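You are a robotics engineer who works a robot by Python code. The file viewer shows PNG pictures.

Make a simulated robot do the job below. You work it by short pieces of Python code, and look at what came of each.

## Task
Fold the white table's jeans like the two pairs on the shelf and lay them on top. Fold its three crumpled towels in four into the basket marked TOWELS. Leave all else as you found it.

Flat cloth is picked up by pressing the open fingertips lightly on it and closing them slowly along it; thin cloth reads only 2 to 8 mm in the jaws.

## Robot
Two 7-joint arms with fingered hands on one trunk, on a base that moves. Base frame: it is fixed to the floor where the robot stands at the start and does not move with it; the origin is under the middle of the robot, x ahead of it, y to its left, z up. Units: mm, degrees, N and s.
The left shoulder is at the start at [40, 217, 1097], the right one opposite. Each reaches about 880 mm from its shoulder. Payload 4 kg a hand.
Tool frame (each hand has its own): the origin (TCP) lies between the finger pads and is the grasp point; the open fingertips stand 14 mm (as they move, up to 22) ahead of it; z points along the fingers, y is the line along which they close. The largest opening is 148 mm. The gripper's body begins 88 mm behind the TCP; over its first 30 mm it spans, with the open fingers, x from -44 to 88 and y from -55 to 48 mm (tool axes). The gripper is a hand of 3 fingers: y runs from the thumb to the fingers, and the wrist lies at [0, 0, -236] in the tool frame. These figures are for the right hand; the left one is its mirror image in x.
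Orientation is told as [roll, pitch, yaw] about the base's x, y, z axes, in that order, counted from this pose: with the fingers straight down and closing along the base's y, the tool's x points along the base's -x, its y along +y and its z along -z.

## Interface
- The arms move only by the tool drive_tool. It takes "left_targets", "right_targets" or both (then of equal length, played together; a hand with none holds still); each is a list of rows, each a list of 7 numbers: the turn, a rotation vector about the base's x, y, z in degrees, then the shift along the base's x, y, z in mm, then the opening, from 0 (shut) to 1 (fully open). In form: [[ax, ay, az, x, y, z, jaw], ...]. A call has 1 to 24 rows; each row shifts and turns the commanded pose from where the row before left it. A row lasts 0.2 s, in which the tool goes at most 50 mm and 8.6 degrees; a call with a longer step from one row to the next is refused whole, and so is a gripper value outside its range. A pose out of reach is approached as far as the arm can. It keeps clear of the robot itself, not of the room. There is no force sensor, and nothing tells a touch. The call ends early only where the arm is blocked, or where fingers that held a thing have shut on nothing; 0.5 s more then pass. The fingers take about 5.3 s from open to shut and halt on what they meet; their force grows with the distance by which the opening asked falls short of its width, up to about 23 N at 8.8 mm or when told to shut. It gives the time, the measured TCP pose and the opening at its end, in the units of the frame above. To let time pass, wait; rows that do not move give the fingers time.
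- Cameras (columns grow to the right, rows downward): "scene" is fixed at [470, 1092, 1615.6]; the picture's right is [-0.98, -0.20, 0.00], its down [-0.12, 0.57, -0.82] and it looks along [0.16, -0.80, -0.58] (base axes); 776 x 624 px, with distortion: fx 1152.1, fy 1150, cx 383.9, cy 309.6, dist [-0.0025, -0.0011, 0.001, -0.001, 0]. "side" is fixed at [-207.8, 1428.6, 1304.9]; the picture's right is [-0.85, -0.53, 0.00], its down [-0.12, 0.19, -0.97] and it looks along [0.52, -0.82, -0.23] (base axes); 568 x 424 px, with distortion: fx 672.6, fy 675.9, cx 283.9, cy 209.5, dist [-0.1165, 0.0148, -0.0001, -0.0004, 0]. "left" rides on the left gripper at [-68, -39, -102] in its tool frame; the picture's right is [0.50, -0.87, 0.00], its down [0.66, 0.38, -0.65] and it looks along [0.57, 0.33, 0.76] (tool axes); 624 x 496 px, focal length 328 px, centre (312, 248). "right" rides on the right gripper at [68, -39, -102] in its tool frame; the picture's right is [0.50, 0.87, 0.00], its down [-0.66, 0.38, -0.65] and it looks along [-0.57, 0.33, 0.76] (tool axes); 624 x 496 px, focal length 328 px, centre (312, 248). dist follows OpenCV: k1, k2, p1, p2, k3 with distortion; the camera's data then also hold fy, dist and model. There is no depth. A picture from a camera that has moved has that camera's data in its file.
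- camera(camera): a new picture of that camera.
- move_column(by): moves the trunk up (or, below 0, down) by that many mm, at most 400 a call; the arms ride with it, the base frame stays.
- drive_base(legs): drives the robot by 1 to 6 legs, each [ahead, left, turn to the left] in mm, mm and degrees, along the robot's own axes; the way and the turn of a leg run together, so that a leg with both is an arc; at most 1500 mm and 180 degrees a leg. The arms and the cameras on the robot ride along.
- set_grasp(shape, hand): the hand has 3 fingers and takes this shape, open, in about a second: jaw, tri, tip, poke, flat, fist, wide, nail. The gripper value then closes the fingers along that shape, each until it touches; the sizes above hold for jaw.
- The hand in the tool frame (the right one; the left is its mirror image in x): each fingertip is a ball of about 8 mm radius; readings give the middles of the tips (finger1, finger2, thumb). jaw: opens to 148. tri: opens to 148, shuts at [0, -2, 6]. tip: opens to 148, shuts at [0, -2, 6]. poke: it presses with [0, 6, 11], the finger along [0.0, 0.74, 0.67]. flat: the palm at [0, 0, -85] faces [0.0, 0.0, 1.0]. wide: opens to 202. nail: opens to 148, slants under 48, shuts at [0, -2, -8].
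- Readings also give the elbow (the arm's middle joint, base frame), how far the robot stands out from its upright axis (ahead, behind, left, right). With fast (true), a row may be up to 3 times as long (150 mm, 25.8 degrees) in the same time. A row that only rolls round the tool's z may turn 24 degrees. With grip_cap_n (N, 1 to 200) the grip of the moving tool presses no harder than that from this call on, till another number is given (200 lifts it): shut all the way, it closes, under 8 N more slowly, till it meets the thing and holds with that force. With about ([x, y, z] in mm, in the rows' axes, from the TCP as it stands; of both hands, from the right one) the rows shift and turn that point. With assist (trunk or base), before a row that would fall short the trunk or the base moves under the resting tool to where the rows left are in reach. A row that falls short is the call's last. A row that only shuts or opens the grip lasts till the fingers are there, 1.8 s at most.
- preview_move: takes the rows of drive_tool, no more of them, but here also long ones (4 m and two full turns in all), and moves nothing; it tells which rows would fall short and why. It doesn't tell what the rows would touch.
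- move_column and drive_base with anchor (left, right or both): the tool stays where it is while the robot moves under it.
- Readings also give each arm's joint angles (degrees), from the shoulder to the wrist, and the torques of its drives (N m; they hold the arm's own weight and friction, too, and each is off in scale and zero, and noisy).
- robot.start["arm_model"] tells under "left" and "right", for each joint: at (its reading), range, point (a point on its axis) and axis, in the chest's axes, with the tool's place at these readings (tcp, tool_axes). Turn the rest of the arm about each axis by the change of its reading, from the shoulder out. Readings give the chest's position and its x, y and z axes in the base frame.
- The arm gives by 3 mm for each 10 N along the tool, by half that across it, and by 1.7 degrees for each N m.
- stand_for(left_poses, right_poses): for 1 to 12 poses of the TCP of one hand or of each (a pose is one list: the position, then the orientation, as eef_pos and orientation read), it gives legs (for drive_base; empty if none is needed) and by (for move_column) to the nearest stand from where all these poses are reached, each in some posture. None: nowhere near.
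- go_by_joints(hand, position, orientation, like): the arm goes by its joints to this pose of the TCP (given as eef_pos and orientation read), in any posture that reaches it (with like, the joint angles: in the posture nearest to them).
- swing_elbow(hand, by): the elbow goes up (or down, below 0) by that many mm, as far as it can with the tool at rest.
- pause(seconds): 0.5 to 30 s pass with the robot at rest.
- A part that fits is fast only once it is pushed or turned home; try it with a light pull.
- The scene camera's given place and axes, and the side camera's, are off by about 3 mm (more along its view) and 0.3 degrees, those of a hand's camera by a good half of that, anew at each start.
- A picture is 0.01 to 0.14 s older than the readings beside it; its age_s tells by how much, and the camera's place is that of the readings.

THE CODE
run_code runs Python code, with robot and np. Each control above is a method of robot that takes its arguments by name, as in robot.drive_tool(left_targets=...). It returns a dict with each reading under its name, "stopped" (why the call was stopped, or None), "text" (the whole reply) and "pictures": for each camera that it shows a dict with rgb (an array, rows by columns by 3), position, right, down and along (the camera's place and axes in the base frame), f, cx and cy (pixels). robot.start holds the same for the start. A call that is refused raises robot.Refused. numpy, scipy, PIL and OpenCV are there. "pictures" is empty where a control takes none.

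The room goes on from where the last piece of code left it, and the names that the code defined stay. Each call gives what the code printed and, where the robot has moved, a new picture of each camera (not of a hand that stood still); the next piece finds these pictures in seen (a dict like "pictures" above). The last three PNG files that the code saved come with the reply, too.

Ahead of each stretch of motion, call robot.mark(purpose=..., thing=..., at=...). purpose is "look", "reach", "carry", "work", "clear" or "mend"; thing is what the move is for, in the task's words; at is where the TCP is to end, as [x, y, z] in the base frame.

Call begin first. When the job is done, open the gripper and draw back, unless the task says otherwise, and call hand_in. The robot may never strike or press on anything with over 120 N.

Request:
begin()

```text
The code runs in /workdir/runs/start0.
clock: 0.0
left_eef_pos: [420.3, 288.3, 1041.2]
left_orientation: [-0.1, 0.0, 0.1]
left_opening: 147.8
left_shape: jaw
left_fingertips: [[-72.1, 40.2, 5.5], [71.4, 41.5, 6.4], [-0.2, -82.5, 5.5]]
left_joint angles: [119.3, 54.9, -94.7, 110.3, -113.0, 127.6, -78.3]
left_joint torques: [11.27, -3.98, 5.52, -1.78, 0.1, -0.08, 0.03]
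left_elbow: [245.0, 498.0, 1210.0]
right_eef_pos: [377.2, -62.7, 974.6]
right_orientation: [-0.1, -0.1, -0.2]
right_opening: 147.8
right_shape: jaw
right_fingertips: [[70.8, 41.1, 5.0], [-70.7, 40.5, 5.6], [0.3, -81.8, 5.9]]
right_joint angles: [96.1, 23.1, -73.9, 119.5, -122.8, 129.6, 142.2]
right_joint torques: [15.62, 1.11, 4.43, -1.41, 0.19, 0.32, -0.07]
right_elbow: [384.0, -334.1, 1143.0]
trunk travel left (down, up): [-267.0, 239.0]
robot x, y, heading: [1.5, -0.9, 0.0]
stands out: [520.0, 280.0, 570.0, 400.0]
chest position: [4.6, 1.1, 1096.4]
chest axes: [[1.0, 0.0, -0.0042], [0.0, 1.0, -0.001], [0.0042, 0.001, 1.0]]
at 0 s; pictures: scene, right, left, side
```

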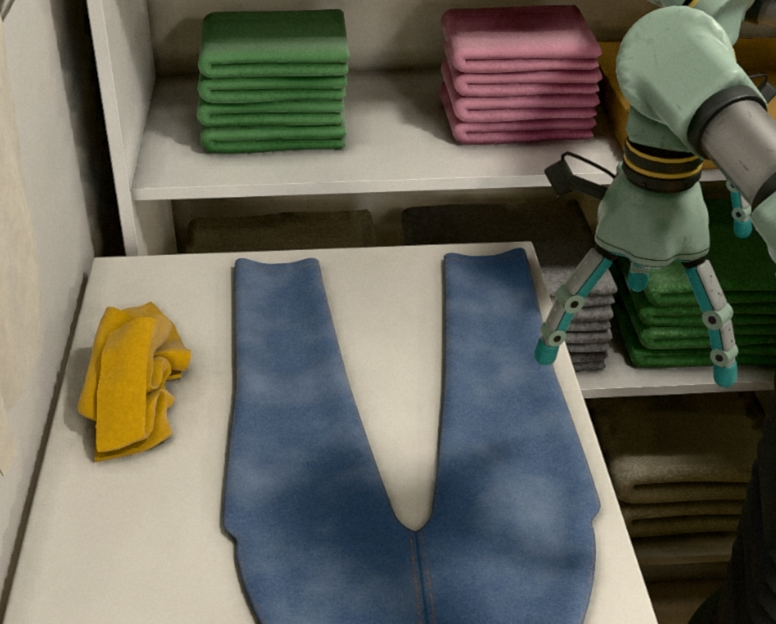

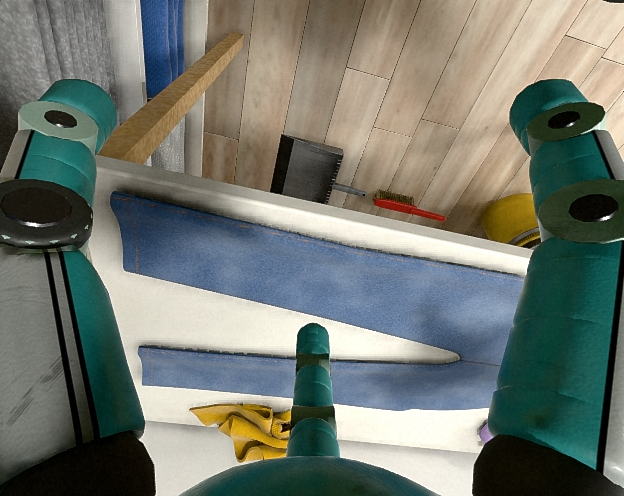

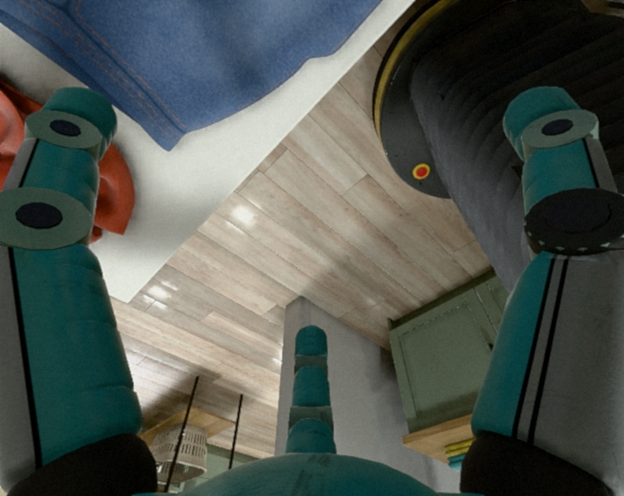

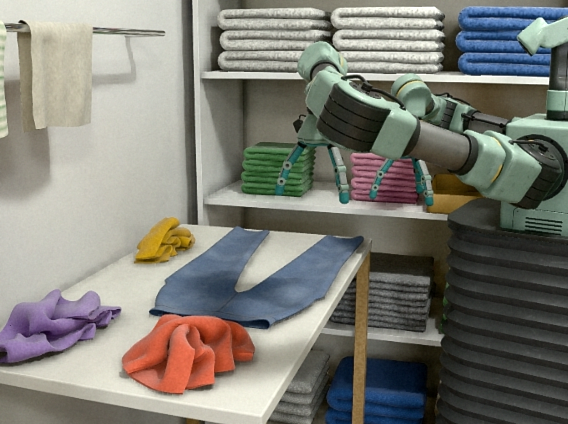

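```python
import numpy as np, cv2, json
from PIL import Image
print(robot.start.keys())
for k,v in robot.start['pictures'].items():
    print(k,{a:(b if a!='rgb' else b.shape) for a,b in v.items()})
print(robot.start['arm_model'])
def save(p,name,s=2,box=None):
    im=Image.fromarray(p['rgb'] if isinstance(p,dict) else p)
    if box: im=im.crop(box)
    im=im.resize((int(im.width*s),int(im.height*s)),Image.BICUBIC); im.save(name)
P=robot.start['pictures']
save(P['scene'],'a.png',2); save(P['side'],'b.png',3); save(P['left'],'c.png',2)
print([m for m in dir(robot) if not m.startswith('_')])
```

```text
dict_keys(['stopped', 'text', 'clock', 'left_eef_pos', 'left_orientation', 'left_opening', 'left_shape', 'left_fingertips', 'left_joint angles', 'left_joint torques', 'left_elbow', 'right_eef_pos', 'right_orientation', 'right_opening', 'right_shape', 'right_fingertips', 'right_joint angles', 'right_joint torques', 'right_elbow', 'trunk travel left (down, up)', 'robot x, y, heading', 'stands out', 'chest position', 'chest axes', 'pictures', 'arm_model'])
scene {'position': array([ 470. , 1092. , 1615.6]), 'right': array([-0.9795, -0.2016,  0.    ]), 'down': array([-0.1166,  0.5662, -0.816 ]), 'along': array([ 0.1645, -0.7993, -0.578 ]), 'f': 1152.1, 'cx': 383.9, 'cy': 309.6, 'fy': 1150.0, 'dist': array([-0.0025, -0.0011,  0.001 , -0.001 ,  0.    ]), 'model': 'radial', 'age_s': 0.111, 'rgb': (624, 776, 3)}
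right {'position': array([ 309.8, -101.1, 1076.1]), 'right': array([-0.4969,  0.8678, -0.0028]), 'down': array([0.6564, 0.3779, 0.6529]), 'along': array([ 0.5677,  0.3226, -0.7575]), 'f': 328.0, 'cx': 312.0, 'cy': 248.0, 'age_s': 0.121, 'rgb': (496, 624, 3)}
left {'position': array([ 488.7,  250.5, 1143.5]), 'right': array([-0.4983, -0.867 ,  0.0017]), 'down': array([-0.6557,  0.3782,  0.6535]), 'along': array([-0.5672,  0.3246, -0.757 ]), 'f': 328.0, 'cx': 312.0, 'cy': 248.0, 'age_s': 0.122, 'rgb': (496, 624, 3)}
side {'position': array([-207.8, 1428.6, 1304.9]), 'right': array([-0.8472, -0.5312,  0.    ]), 'down': array([-0.1216,  0.1939, -0.9734]), 'along': array([ 0.5171, -0.8247, -0.2289]), 'f': 672.6, 'cx': 283.9, 'cy': 209.5, 'fy': 675.9, 'dist': array([-1.165e-01,  1.480e-02, -1.000e-04, -4.000e-04,  0.000e+00]), 'model': 'radial', 'age_s': 0.109, 'rgb': (424, 568, 3)}
{'left': {'at': [119.34, 54.94, -94.67, 110.32, -112.97, 127.64, -78.31], 'range': [[-66.0, 170.0], [-23.0, 147.0], [-147.0, 147.0], [2.0, 144.0], [-164.0, 164.0], [-164.0, 164.0], [-172.0, 172.0]], 'point': [[35.4, 145.3, 1.1], [35.4, 215.4, 1.2], [90.1, 305.1, 32.4], [240.3, 497.1, 115.0], [309.3, 441.2, 145.3], [409.4, 286.0, 185.4], [409.9, 286.1, 130.4]], 'axis': [[0.0, -1.0, -0.001], [-0.4937, -0.0009, 0.8697], [-0.4995, -0.8183, -0.2844], [0.4341, 0.0477, -0.8996], [-0.5296, 0.8213, -0.212], [0.1695, 0.8479, 0.5023], [-0.009, -0.0007, 1.0]], 'slides': [False, False, False, False, False, False, False], 'tcp': [411.5, 286.2, -50.3], 'tool_axes': [[-1.0, -0.0018, -0.009], [-0.0018, 1.0, 0.0007], [0.009, 0.0007, -1.0]]}, 'right': {'at': [96.15, 23.14, -73.95, 119.55, -122.76, 129.63, 142.2], 'range': [[-66.0, 170.0], [-23.0, 147.0], [-147.0, 147.0], [2.0, 144.0], [-164.0, 164.0], [-164.0, 164.0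], [-172.0, 172.0]], 'point': [[35.4, -147.5, 0.8], [35.4, -217.7, 0.8], [135.5, -260.8, 11.9], [379.5, -334.7, 47.5], [395.1, -246.4, 75.0], [366.6, -64.6, 117.7], [367.1, -64.6, 62.7]], 'axis': [[0.0, -1.0, -0.001], [0.1113, 0.001, -0.9938], [0.9138, -0.3931, 0.1019], [-0.2149, -0.2552, 0.9427], [-0.1508, 0.9623, 0.2262], [-0.6774, 0.5328, -0.5072], [0.01, -0.0004, -1.0]], 'slides': [False, False, False, False, False, False, False], 'tcp': [369.0, -64.7, -117.9], 'tool_axes': [[-0.9999, 0.0034, -0.0101], [0.0034, 1.0, -0.0004], [0.01, -0.0004, -1.0]]}}
['Refused', 'start']
at 0 s; pictures: a.png, b.png, c.png
```

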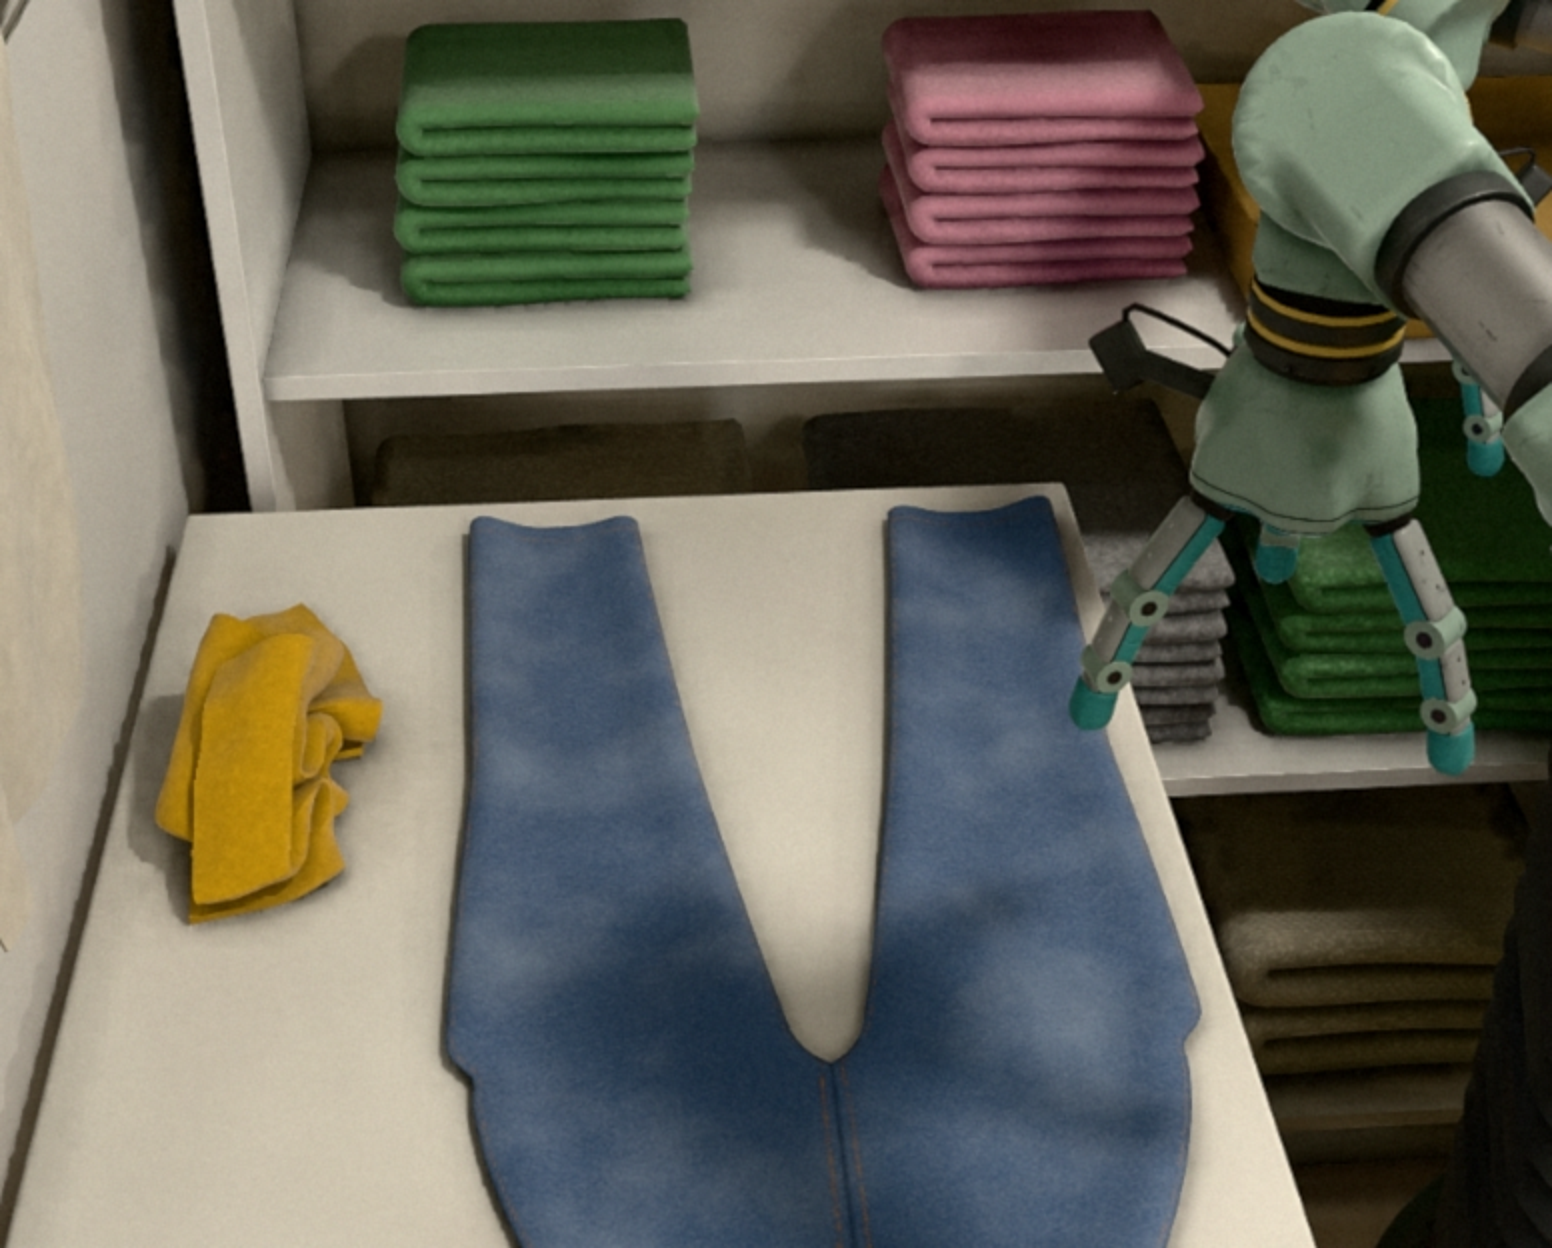

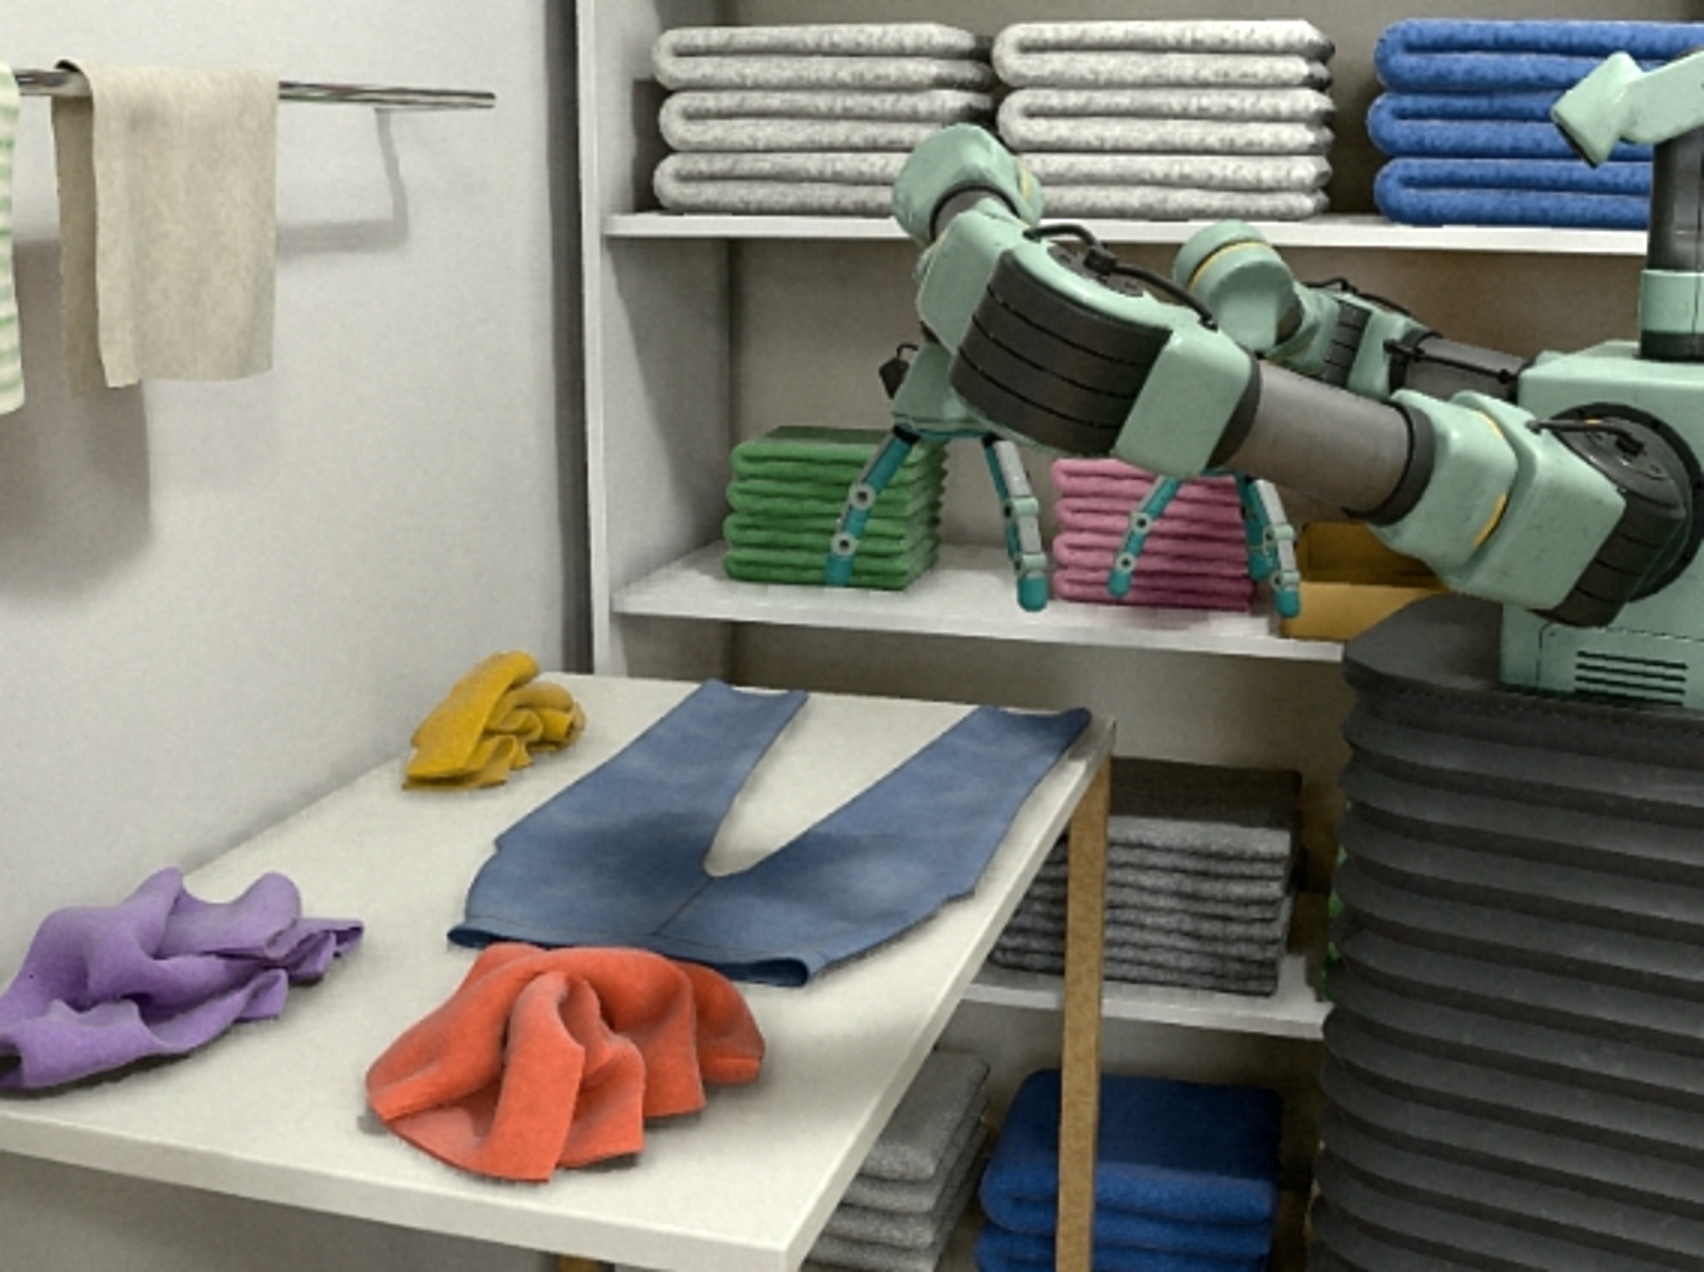

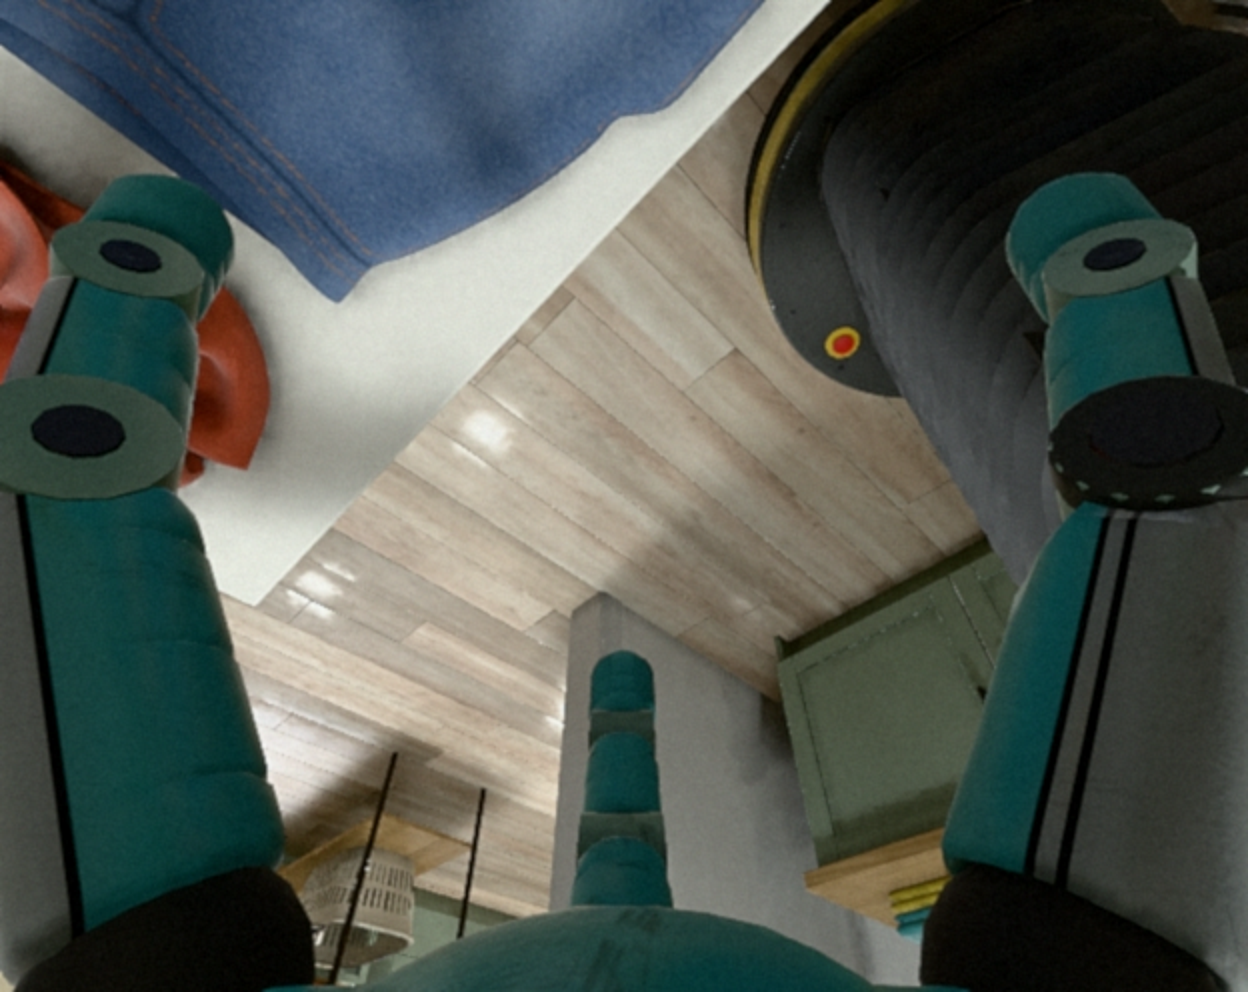

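```python
from scipy.spatial.transform import Rotation as Rot
def ray(p,u,v):
    fx=p['f']; fy=p.get('fy',fx)
    if 'dist' in p and p['dist'] is not None:
        K=np.array([[fx,0,p['cx']],[0,fy,p['cy']],[0,0,1.]])
        xy=cv2.undistortPoints(np.array([[[u,v]]],float),K,np.array(p['dist'],float))[0,0]
    else: xy=((u-p['cx'])/fx,(v-p['cy'])/fy)
    d=np.array(p['along'])+xy[0]*np.array(p['right'])+xy[1]*np.array(p['down'])
    return np.array(p['position'],float),d/np.linalg.norm(d)
def onz(p,u,v,z):
    o,d=ray(p,u,v); return o+d*(z-o[2])/d[2]
def onplane(p,u,v,ax,val):
    o,d=ray(p,u,v); return o+d*(val-o[ax])/d[ax]
def proj(p,X):
    X=np.atleast_2d(np.array(X,float))-np.array(p['position'])
    c=np.stack([X@np.array(p['right']),X@np.array(p['down']),X@np.array(p['along'])],1)
    x=c[:,0]/c[:,2]; y=c[:,1]/c[:,2]
    if 'dist' in p and p['dist'] is not None:
        k1,k2,p1,p2,k3=p['dist']; r2=x*x+y*y; rad=1+k1*r2+k2*r2*r2+k3*r2**3
        x,y=x*rad+2*p1*x*y+p2*(r2+2*x*x), y*rad+p1*(r2+2*y*y)+2*p2*x*y
    out=np.stack([p['cx']+p['f']*x,p['cy']+p.get('fy',p['f'])*y],1)
    out[c[:,2]<=0]=-1e4
    return out
def tri(*obs):
    A=np.zeros((3,3));b=np.zeros(3);rs=[]
    for p,u,v in obs:
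        o,d=ray(p,u,v);M=np.eye(3)-np.outer(d,d);A+=M;b+=M@o;rs.append((o,M))
    X=np.linalg.solve(A,b)
    return X.round(1),[round(float(np.linalg.norm(M@(X-o))),1) for o,M in rs]
np.set_printoptions(suppress=True,precision=1,linewidth=150)
S=P['scene'];D=P['side'];L=P['left'];R=P['right']
print('table corner near/right',tri((S,532,241.5),(D,371.5,239)))
print('crotch',tri((S,415.5,531),(D,237.5,292),(R,459,358)))
print('hem',tri((S,236,259),(D,236,227),(R,143,385)))
print('hem',tri((S,317,259),(D,268.5,230.5),(R,139,347)))
print('hem',tri((S,445,254),(D,327,235),(R,124,270)))
print('hem',tri((S,524,248),(D,362,236),(R,111,192)))
print('table near/left',tri((D,262,416),(L,128,302)))
print('waist near',tri((D,268.5,328),(L,170,150)))
print('shelf corner',tri((S,132,189),(D,204,199)))
```

```text
table corner near/right (array([ 541.2, -228.6,  798.8]), [2.3, 2.3])
crotch (array([598.3, 325.3, 803. ]), [2.2, 2.8, 1.8])
hem (array([904.4, -84. , 814.7]), [2.2, 1.7, 1.0])
hem (array([ 806.6, -111.6,  809.6]), [2.6, 2.6, 3.2])
hem (array([ 645.8, -157.6,  810.4]), [1.5, 0.4, 1.1])
hem (array([ 547.1, -185. ,  813.6]), [2.7, 4.5, 5.5])
table near/left (array([278.2, 713.8, 798.2]), [0.6, 0.6])
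waist near (array([433.9, 458.5, 806.1]), [0.3, 0.3])
shelf corner (array([1064.5, -143.5,  866.9]), [2.1, 2.1])
at 0 s; pictures: none, as the robot has not moved
```

```python
for n,(p,u,v) in dict(a=(S,532,241.5),b=(S,94,257),c=(S,657,623),d=(S,2,623),e=(D,262,416),f=(D,0,367),g=(D,371.5,239),h=(L,128,302),i=(L,414,0),j=(R,100,155),k=(R,530,250)).items():
    print(n,onz(p,u,v,798))
def ortho(p,z,xr=(100,1300),yr=(-400,1100),s=1.0,grid=100):
    # up = +x, left = +y
    xs=np.arange(xr[1],xr[0],-1/s); ys=np.arange(yr[1],yr[0],-1/s)
    X,Y=np.meshgrid(xs,ys,indexing='ij')
    uv=proj(p,np.stack([X.ravel(),Y.ravel(),np.full(X.size,z)],1)).reshape(*X.shape,2).astype(np.float32)
    im=cv2.remap(p['rgb'],uv[...,0],uv[...,1],cv2.INTER_CUBIC)
    if grid:
        im=im.copy()
        for x in range(int(np.ceil(xr[0]/grid))*grid,xr[1],grid):
            r=int((xr[1]-x)*s); cv2.line(im,(0,r),(im.shape[1],r),(255,255,0),1) if False else None
            for y in range(int(np.ceil(yr[0]/grid))*grid,yr[1],grid):
                cv2.drawMarker(im,(int((yr[1]-y)*s),r),(255,0,0),cv2.MARKER_CROSS,7,1)
            cv2.putText(im,str(x),(2,r),0,0.45,(255,255,0),1)
        for y in range(int(np.ceil(yr[0]/grid))*grid,yr[1],grid):
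            cv2.putText(im,str(y),(int((yr[1]-y)*s)-12,12),0,0.45,(255,255,0),1)
    return im
Image.fromarray(ortho(S,800)).save('a.png');Image.fromarray(ortho(D,800)).save('b.png')
save(R,'c.png',2)
```

```text
a [ 540.1 -233.7  798. ]
b [1099.4  -79.3  798. ]
c [368.2 384.2 798. ]
d [937.1 500.9 798. ]
e [277.8 713.4 798. ]
f [730.6 827.8 798. ]
g [ 541.3 -224.9  798. ]
h [278.5 714.4 798. ]
i [426.2 186.7 798. ]
j [ 517.5 -203.2  798. ]
k [398.7 230.9 798. ]
at 0 s; pictures: a.png, b.png, c.png
```

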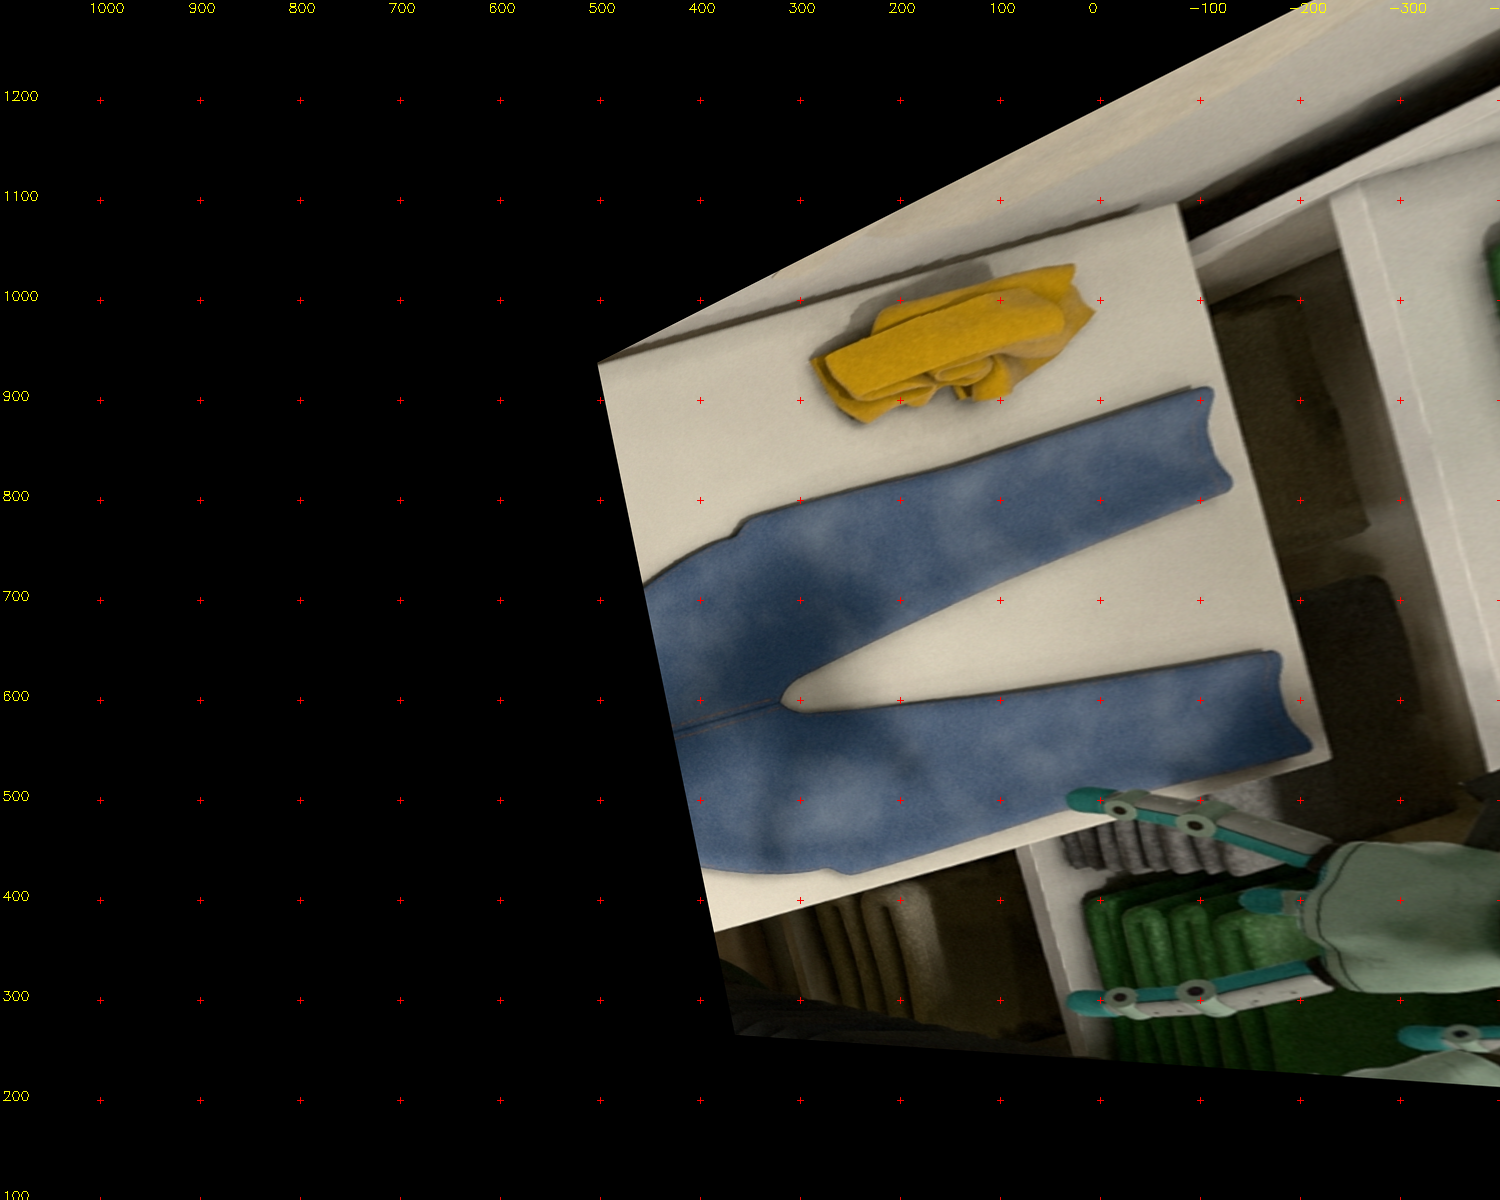

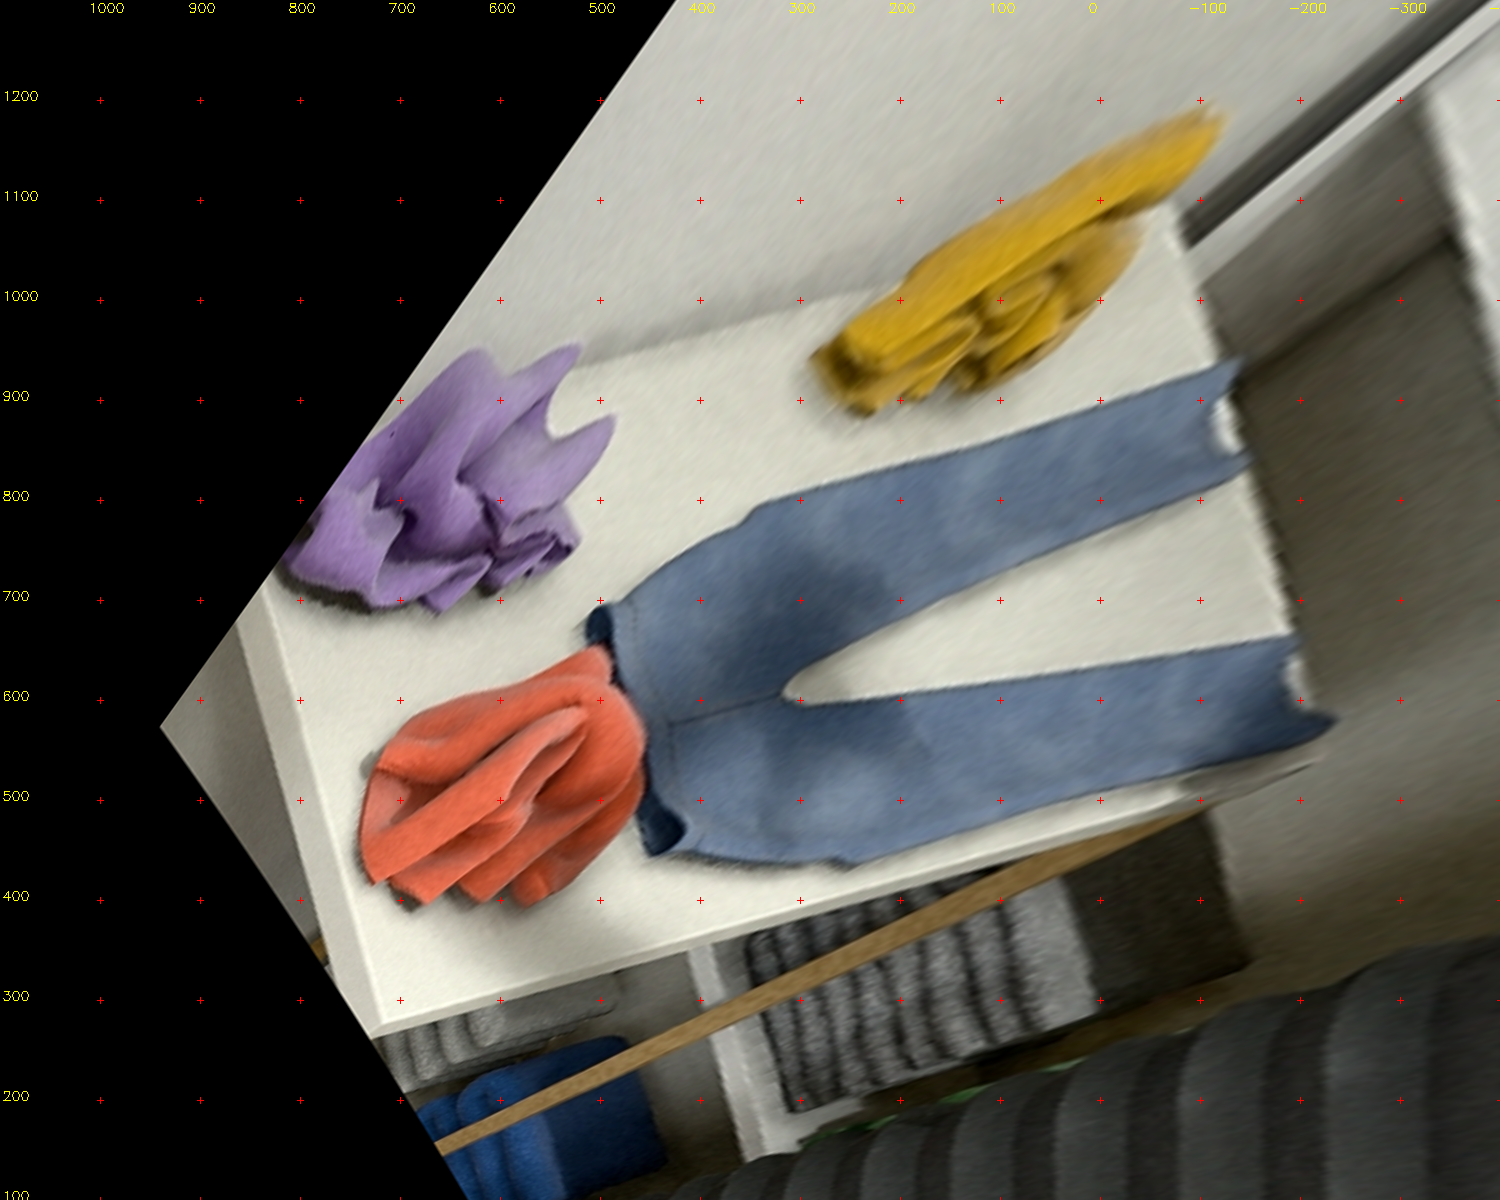

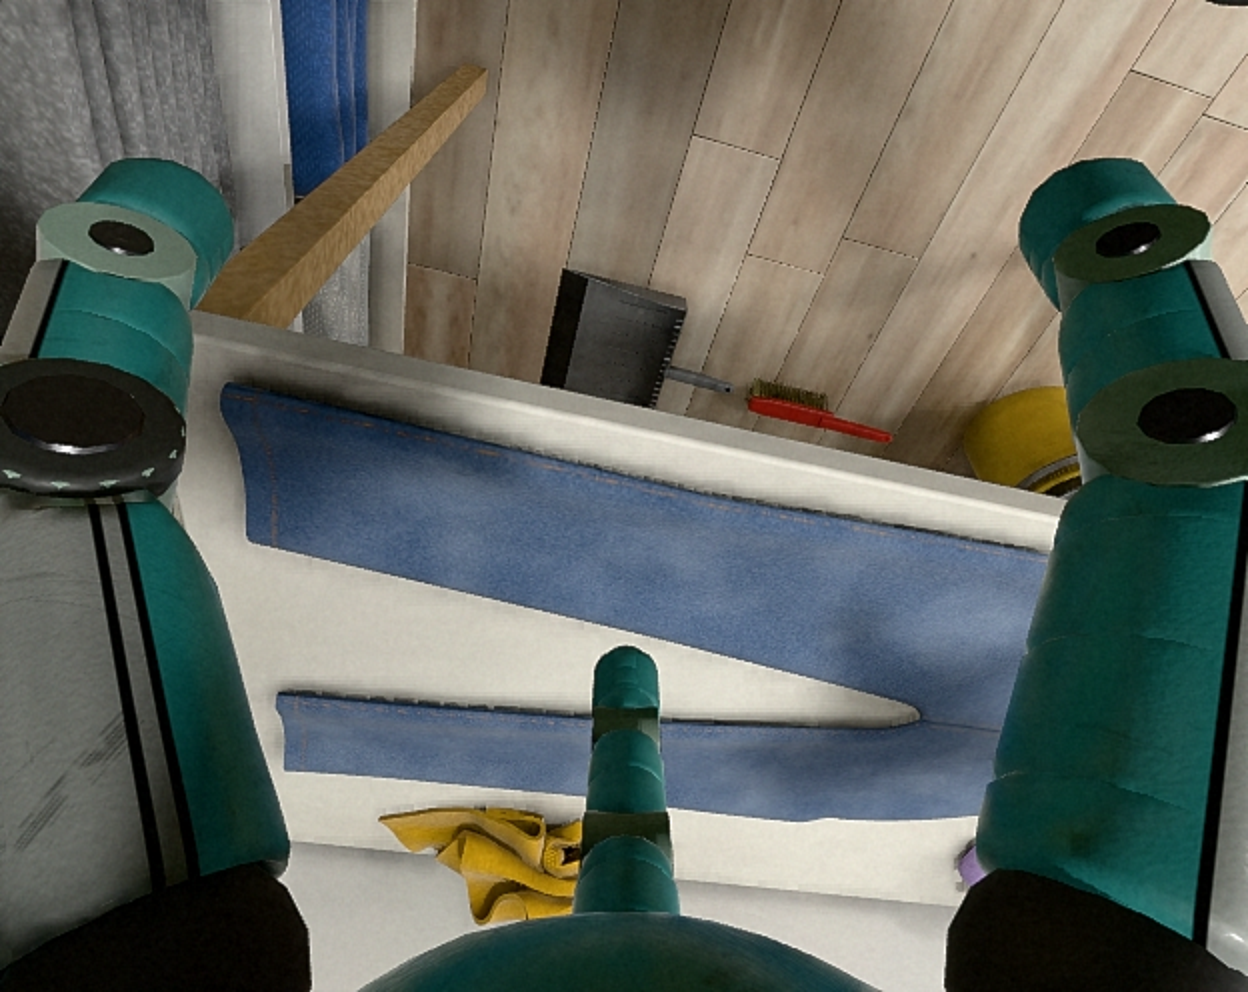

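```python
for n,(u,v) in dict(leg1=(197,377),leg2=(242,395),wallcorner=(302,297),wall2=(287,305),cab=(389,319),cab2=(493,268),baseL=(375,100),baseF=(440,198)).items():
    print(n,onz(L,u,v,0))
for n,(u,v) in dict(basket=(180,450),yellow=(460,448)).items(): print(n,ray(L,u,v)[1]*100)
for n,(u,v) in dict(tleg=(238,35),sh0=(207,0),sh1=(202,175),pan=(283,134),bucket=(483,225)).items():
    print(n,onz(R,u,v,0))
im=Image.fromarray(L['rgb']).rotate(180).crop((100,0,520,220)).resize((1680,880),Image.BICUBIC); im.save('a.png')
print(robot.start['text'])
```

```text
leg1 [-997.  2026.2    0. ]
leg2 [-1369.3  1922.4     0. ]
wallcorner [-638.4  957.2    0. ]
wall2 [-654.1 1061.5    0. ]
cab [-1047.    627.7     0. ]
cab2 [-919.7   41.7    0. ]
baseL [ 89.6 236.8   0. ]
baseF [-395.3  155.1    0. ]
basket [-62.1  73.  -28.6]
yellow [-95.   13.1 -28.5]
tleg [ 540.9 -209.2    0. ]
sh0 [ 508.2 -308.5    0. ]
sh1 [1011.7 -163.8    0. ]
pan [729.1  24.1   0. ]
bucket [661.  899.8   0. ]
clock: 0.0
left_eef_pos: [420.3, 288.3, 1041.2]
left_orientation: [-0.1, 0.0, 0.1]
left_opening: 147.8
left_shape: jaw
left_fingertips: [[-72.1, 40.2, 5.5], [71.4, 41.5, 6.4], [-0.2, -82.5, 5.5]]
left_joint angles: [119.3, 54.9, -94.7, 110.3, -113.0, 127.6, -78.3]
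left_joint torques: [11.27, -3.98, 5.52, -1.78, 0.1, -0.08, 0.03]
left_elbow: [245.0, 498.0, 1210.0]
right_eef_pos: [377.2, -62.7, 974.6]
right_orientation: [-0.1, -0.1, -0.2]
right_opening: 147.8
right_shape: jaw
right_fingertips: [[70.8, 41.1, 5.0], [-70.7, 40.5, 5.6], [0.3, -81.8, 5.9]]
right_joint angles: [96.1, 23.1, -73.9, 119.5, -122.8, 129.6, 142.2]
right_joint torques: [15.62, 1.11, 4.43, -1.41, 0.19, 0.32, -0.07]
right_elbow: [384.0, -334.1, 1143.0]
trunk travel left (down, up): [-267.0, 239.0]
robot x, y, heading: [1.5, -0.9, 0.0]
stands out: [520.0, 280.0, 570.0, 400.0]
chest position: [4.6, 1.1, 1096.4]
chest axes: [[1.0, 0.0, -0.0042], [0.0, 1.0, -0.001], [0.0042, 0.001, 1.0]]
at 0 s; pictures: a.png
```

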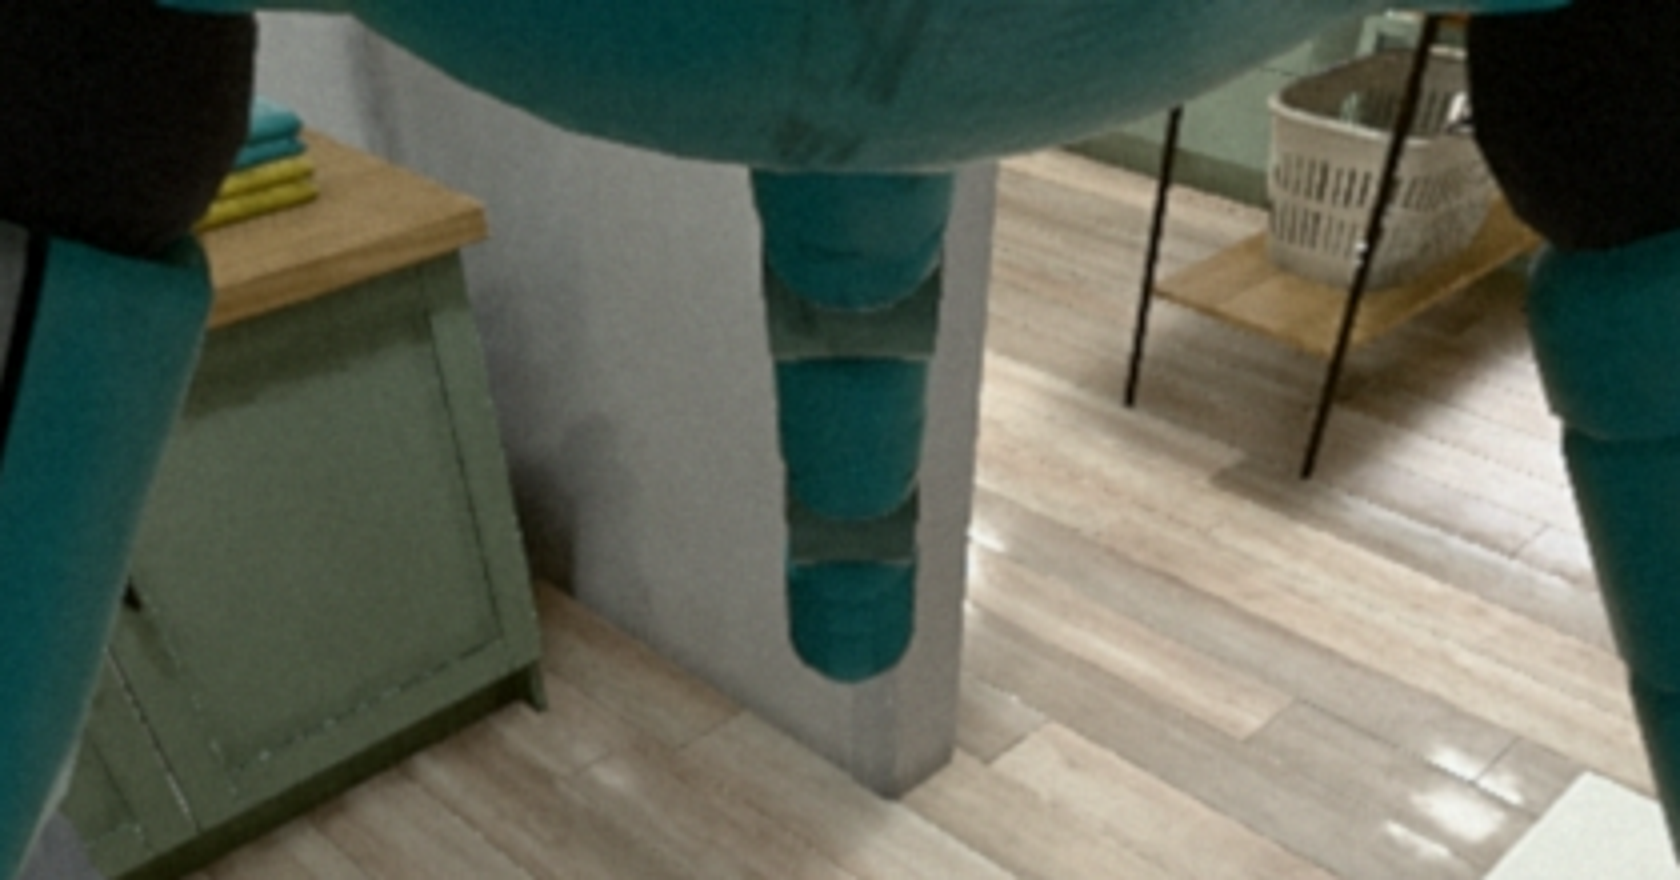

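```python
from scipy.spatial.transform import Slerp
R0=np.diag([-1.,1,-1])
def rpy(r,p,y): return Rot.from_euler('xyz',[r,p,y],degrees=True).as_matrix()@R0
def to_rpy(M): return Rot.from_matrix(M@R0.T).as_euler('xyz',degrees=True)
def rv(ax,deg): ax=np.array(ax,float); return Rot.from_rotvec(ax/np.linalg.norm(ax)*np.radians(deg)).as_matrix()
ST=dict(robot.start)
JAW={'left':1.0,'right':1.0}
def upd(r):
    global ST
    for k,v in r.items():
        if k!='pictures': ST[k]=v
    return r
def pose(h): return np.array(ST[h+'_eef_pos'],float),rpy(*ST[h+'_orientation'])
def brief(r=None):
    for h in('left','right'):
        print(h,ST[h+'_eef_pos'],ST[h+'_orientation'],'open',ST[h+'_opening'],'elbow',ST[h+'_elbow'],'q',ST[h+'_joint angles'])
    print('base',ST['robot x, y, heading'],'chest',ST['chest position'],'out',ST['stands out'],'t',ST['clock'],'stopped',ST.get('stopped'))
def seglen(a,b,v,w):
    return max(np.linalg.norm(b[0]-a[0])/v, np.degrees(Rot.from_matrix(b[1]@a[1].T).magnitude())/w,1e-6)
def mkrows(paths,v=40.,w=7.5,ease=True,n=None,starts=None):
    # paths: {hand:[(pos,R,jaw),...]} equal numbers of waypoints
    full={}
    for h,wp in paths.items():
        p0,Q0=pose(h) if not starts else starts[h]
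        f=[(p0,Q0,JAW[h])]
        for q in wp:
            f.append((np.array(q[0],float) if q[0] is not None else f[-1][0], q[1] if q[1] is not None else f[-1][1], q[2] if len(q)>2 and q[2] is not None else f[-1][2]))
        full[h]=f
    m=len(next(iter(full.values())))
    T=np.concatenate([[0],np.cumsum([max(seglen(f[i],f[i+1],v,w) for f in full.values()) for i in range(m-1)])])
    N=max(1,int(np.ceil(T[-1]+(1.0 if ease and T[-1]>1.5 else 0))))
    if n: N=max(N,n)
    wt=np.ones(N)
    if ease and N>=3: wt[0]=wt[-1]=0.5
    ts=np.concatenate([[0],np.cumsum(wt)])/wt.sum()*T[-1]; ts[-1]=T[-1]
    out={}
    for h,f in full.items():
        Ps=np.stack([np.interp(ts,T,[q[0][k] for q in f]) for k in range(3)],1)
        Rs=Slerp(T,Rot.from_matrix([q[1] for q in f]))(ts)
        seg=np.clip(np.searchsorted(T,ts[1:]-1e-9),1,m-1)
        out[h]=[list(np.degrees((Rs[i+1]*Rs[i].inv()).as_rotvec()))+list(Ps[i+1]-Ps[i])+[float(f[seg[i]][2])] for i in range(N)]
        out[h]=[[float(x) for x in r] for r in out[h]]
    return out
def play(rows,**kw):
    N=len(next(iter(rows.values())))
    k=int(np.ceil(N/24)); sz=int(np.ceil(N/k))
    for i in range(0,N,sz):
        r=upd(robot.drive_tool(**{h+'_targets':x[i:i+sz] for h,x in rows.items()},**kw))
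        for h,x in rows.items(): JAW[h]=x[i:i+sz][-1][6]
        if r['stopped']: print('STOPPED',r['stopped']); break
    return r
def go(left=None,right=None,v=40.,w=7.5,ease=True,n=None,**kw):
    paths={h:x for h,x in(('left',left),('right',right)) if x}
    return play(mkrows(paths,v,w,ease,n),**kw)
def prev(left=None,right=None,v=80.,w=15):
    paths={h:x for h,x in(('left',left),('right',right)) if x}
    rows=mkrows(paths,v,w,False)
    while len(next(iter(rows.values())))>24:
        v*=1.3;w*=1.3;rows=mkrows(paths,v,w,False)
    r=robot.preview_move(**{h+'_targets':x for h,x in rows.items()})
    print(r['text']); return r
def lookR(h,az,tilt):
    a0=150.2 if h=='left' else 29.8
    return rv([np.sin(np.radians(az)),-np.cos(np.radians(az)),0],tilt)@rpy(0,0,az-a0)
A=lookR('left',115,40); print(A@np.array([.57,.33,.76]),to_rpy(A))
r=prev(left=[([380,560,1200],A,1)]); print(r.keys())
```

```text
[-0.4  0.9 -0.2] [ 22.6  33.9 -28.2]
left hand would fall short: row 4 (row 4: joint 3, 7 at its end (1 is at the shoulder); short by 64.0 mm and 11.0 degrees; another posture of the arm reaches the last pose; with assist the robot looks for a place from which the rows are in reach)
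left fingertips at the last pose, as now bent (base frame): [[455.0, 564.0, 1170.0], [351.0, 619.0, 1249.0], [326.0, 504.0, 1171.0]]
dict_keys(['stopped', 'text', 'left hand would fall short', 'left fingertips at the last pose, as now bent (base frame)', 'pictures'])
at 0 s; pictures: scene, side
```

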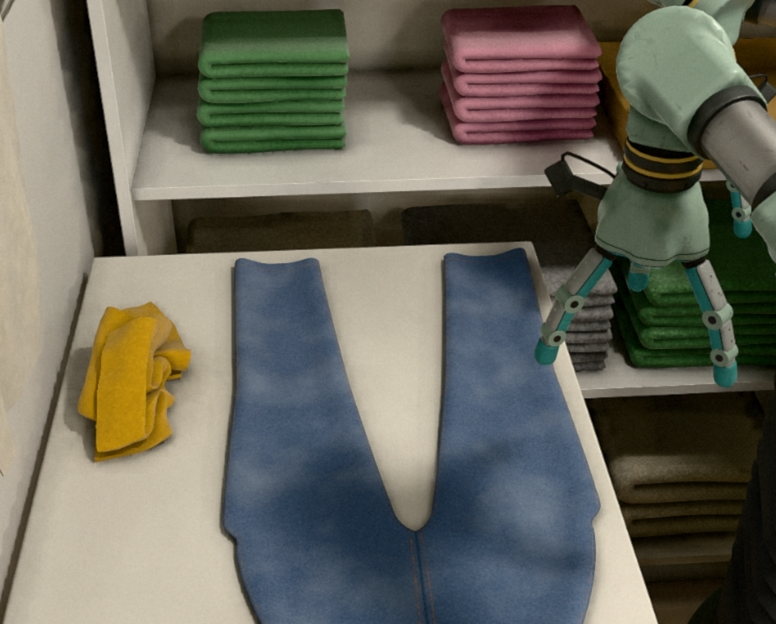

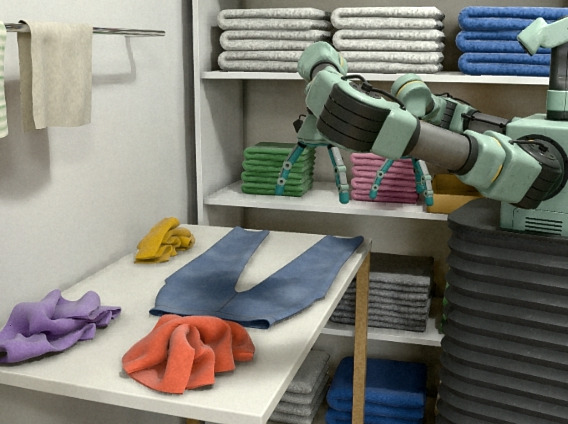

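```python
AM=robot.start['arm_model']
def fk(h,q,full=False):
    m=AM[h]; Rc=np.eye(3); t=np.zeros(3); pts=[];axs=[]
    for i in range(7):
        p=np.array(m['point'][i]); a=np.array(m['axis'][i]); a=a/np.linalg.norm(a)
        pts.append(Rc@p+t); axs.append(Rc@a)
        Ri=Rot.from_rotvec(a*np.radians(q[i]-m['at'][i])).as_matrix()
        t=Rc@(p-Ri@p)+t; Rc=Rc@Ri
    p=Rc@np.array(m['tcp'])+t; Q=Rc@np.array(m['tool_axes']).T
    return (p,Q,np.array(pts),np.array(axs)) if full else (p,Q)
def chest(): return np.array(ST['chest position'],float),np.array(ST['chest axes'],float).T
for h in('left','right'):
    p,Q=fk(h,ST[h+'_joint angles']); c,C=chest(); print(c+C@p,to_rpy(C@Q))
for pos,az,t in [([380,500,1100],130,35),([330,500,1100],140,35),([350,400,1100],150,35),([400,450,1100],115,30),([420,288,1100],150,35),([420,350,1100],130,35)]:
    print(pos,az,t); prev(left=[(pos,lookR('left',az,t),1)])
```

```text
[ 416.2  287.2 1043.7] [ 0.  -0.3  0.1]
[373.3 -63.2 977. ] [-0.  -0.3 -0.2]
[380, 500, 1100] 130 35
every row is in reach
left fingertips at the last pose, as now bent (base frame): [[453.0, 521.0, 1073.0], [334.0, 553.0, 1144.0], [344.0, 430.0, 1073.0]]
[330, 500, 1100] 140 35
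left hand would fall short: row 3 (row 3: joint 3, 6 at its end (1 is at the shoulder); short by 18.0 mm and 3.0 degrees; another posture of the arm reaches the last pose; with assist the robot looks for a place from which the rows are in reach)
left fingertips at the last pose, as now bent (base frame): [[398.0, 534.0, 1073.0], [275.0, 545.0, 1144.0], [306.0, 425.0, 1073.0]]
[350, 400, 1100] 150 35
every row is in reach
left fingertips at the last pose, as now bent (base frame): [[411.0, 445.0, 1073.0], [288.0, 434.0, 1144.0], [339.0, 322.0, 1073.0]]
[400, 450, 1100] 115 30
every row is in reach
left fingertips at the last pose, as now bent (base frame): [[477.0, 449.0, 1076.0], [368.0, 516.0, 1137.0], [348.0, 390.0, 1076.0]]
[420, 288, 1100] 150 35
every row is in reach
left fingertips at the last pose, as now bent (base frame): [[481.0, 333.0, 1073.0], [358.0, 323.0, 1144.0], [409.0, 210.0, 1073.0]]
[420, 350, 1100] 130 35
every row is in reach
left fingertips at the last pose, as now bent (base frame): [[493.0, 371.0, 1073.0], [374.0, 403.0, 1144.0], [384.0, 280.0, 1073.0]]
at 0 s; pictures: scene, side
```

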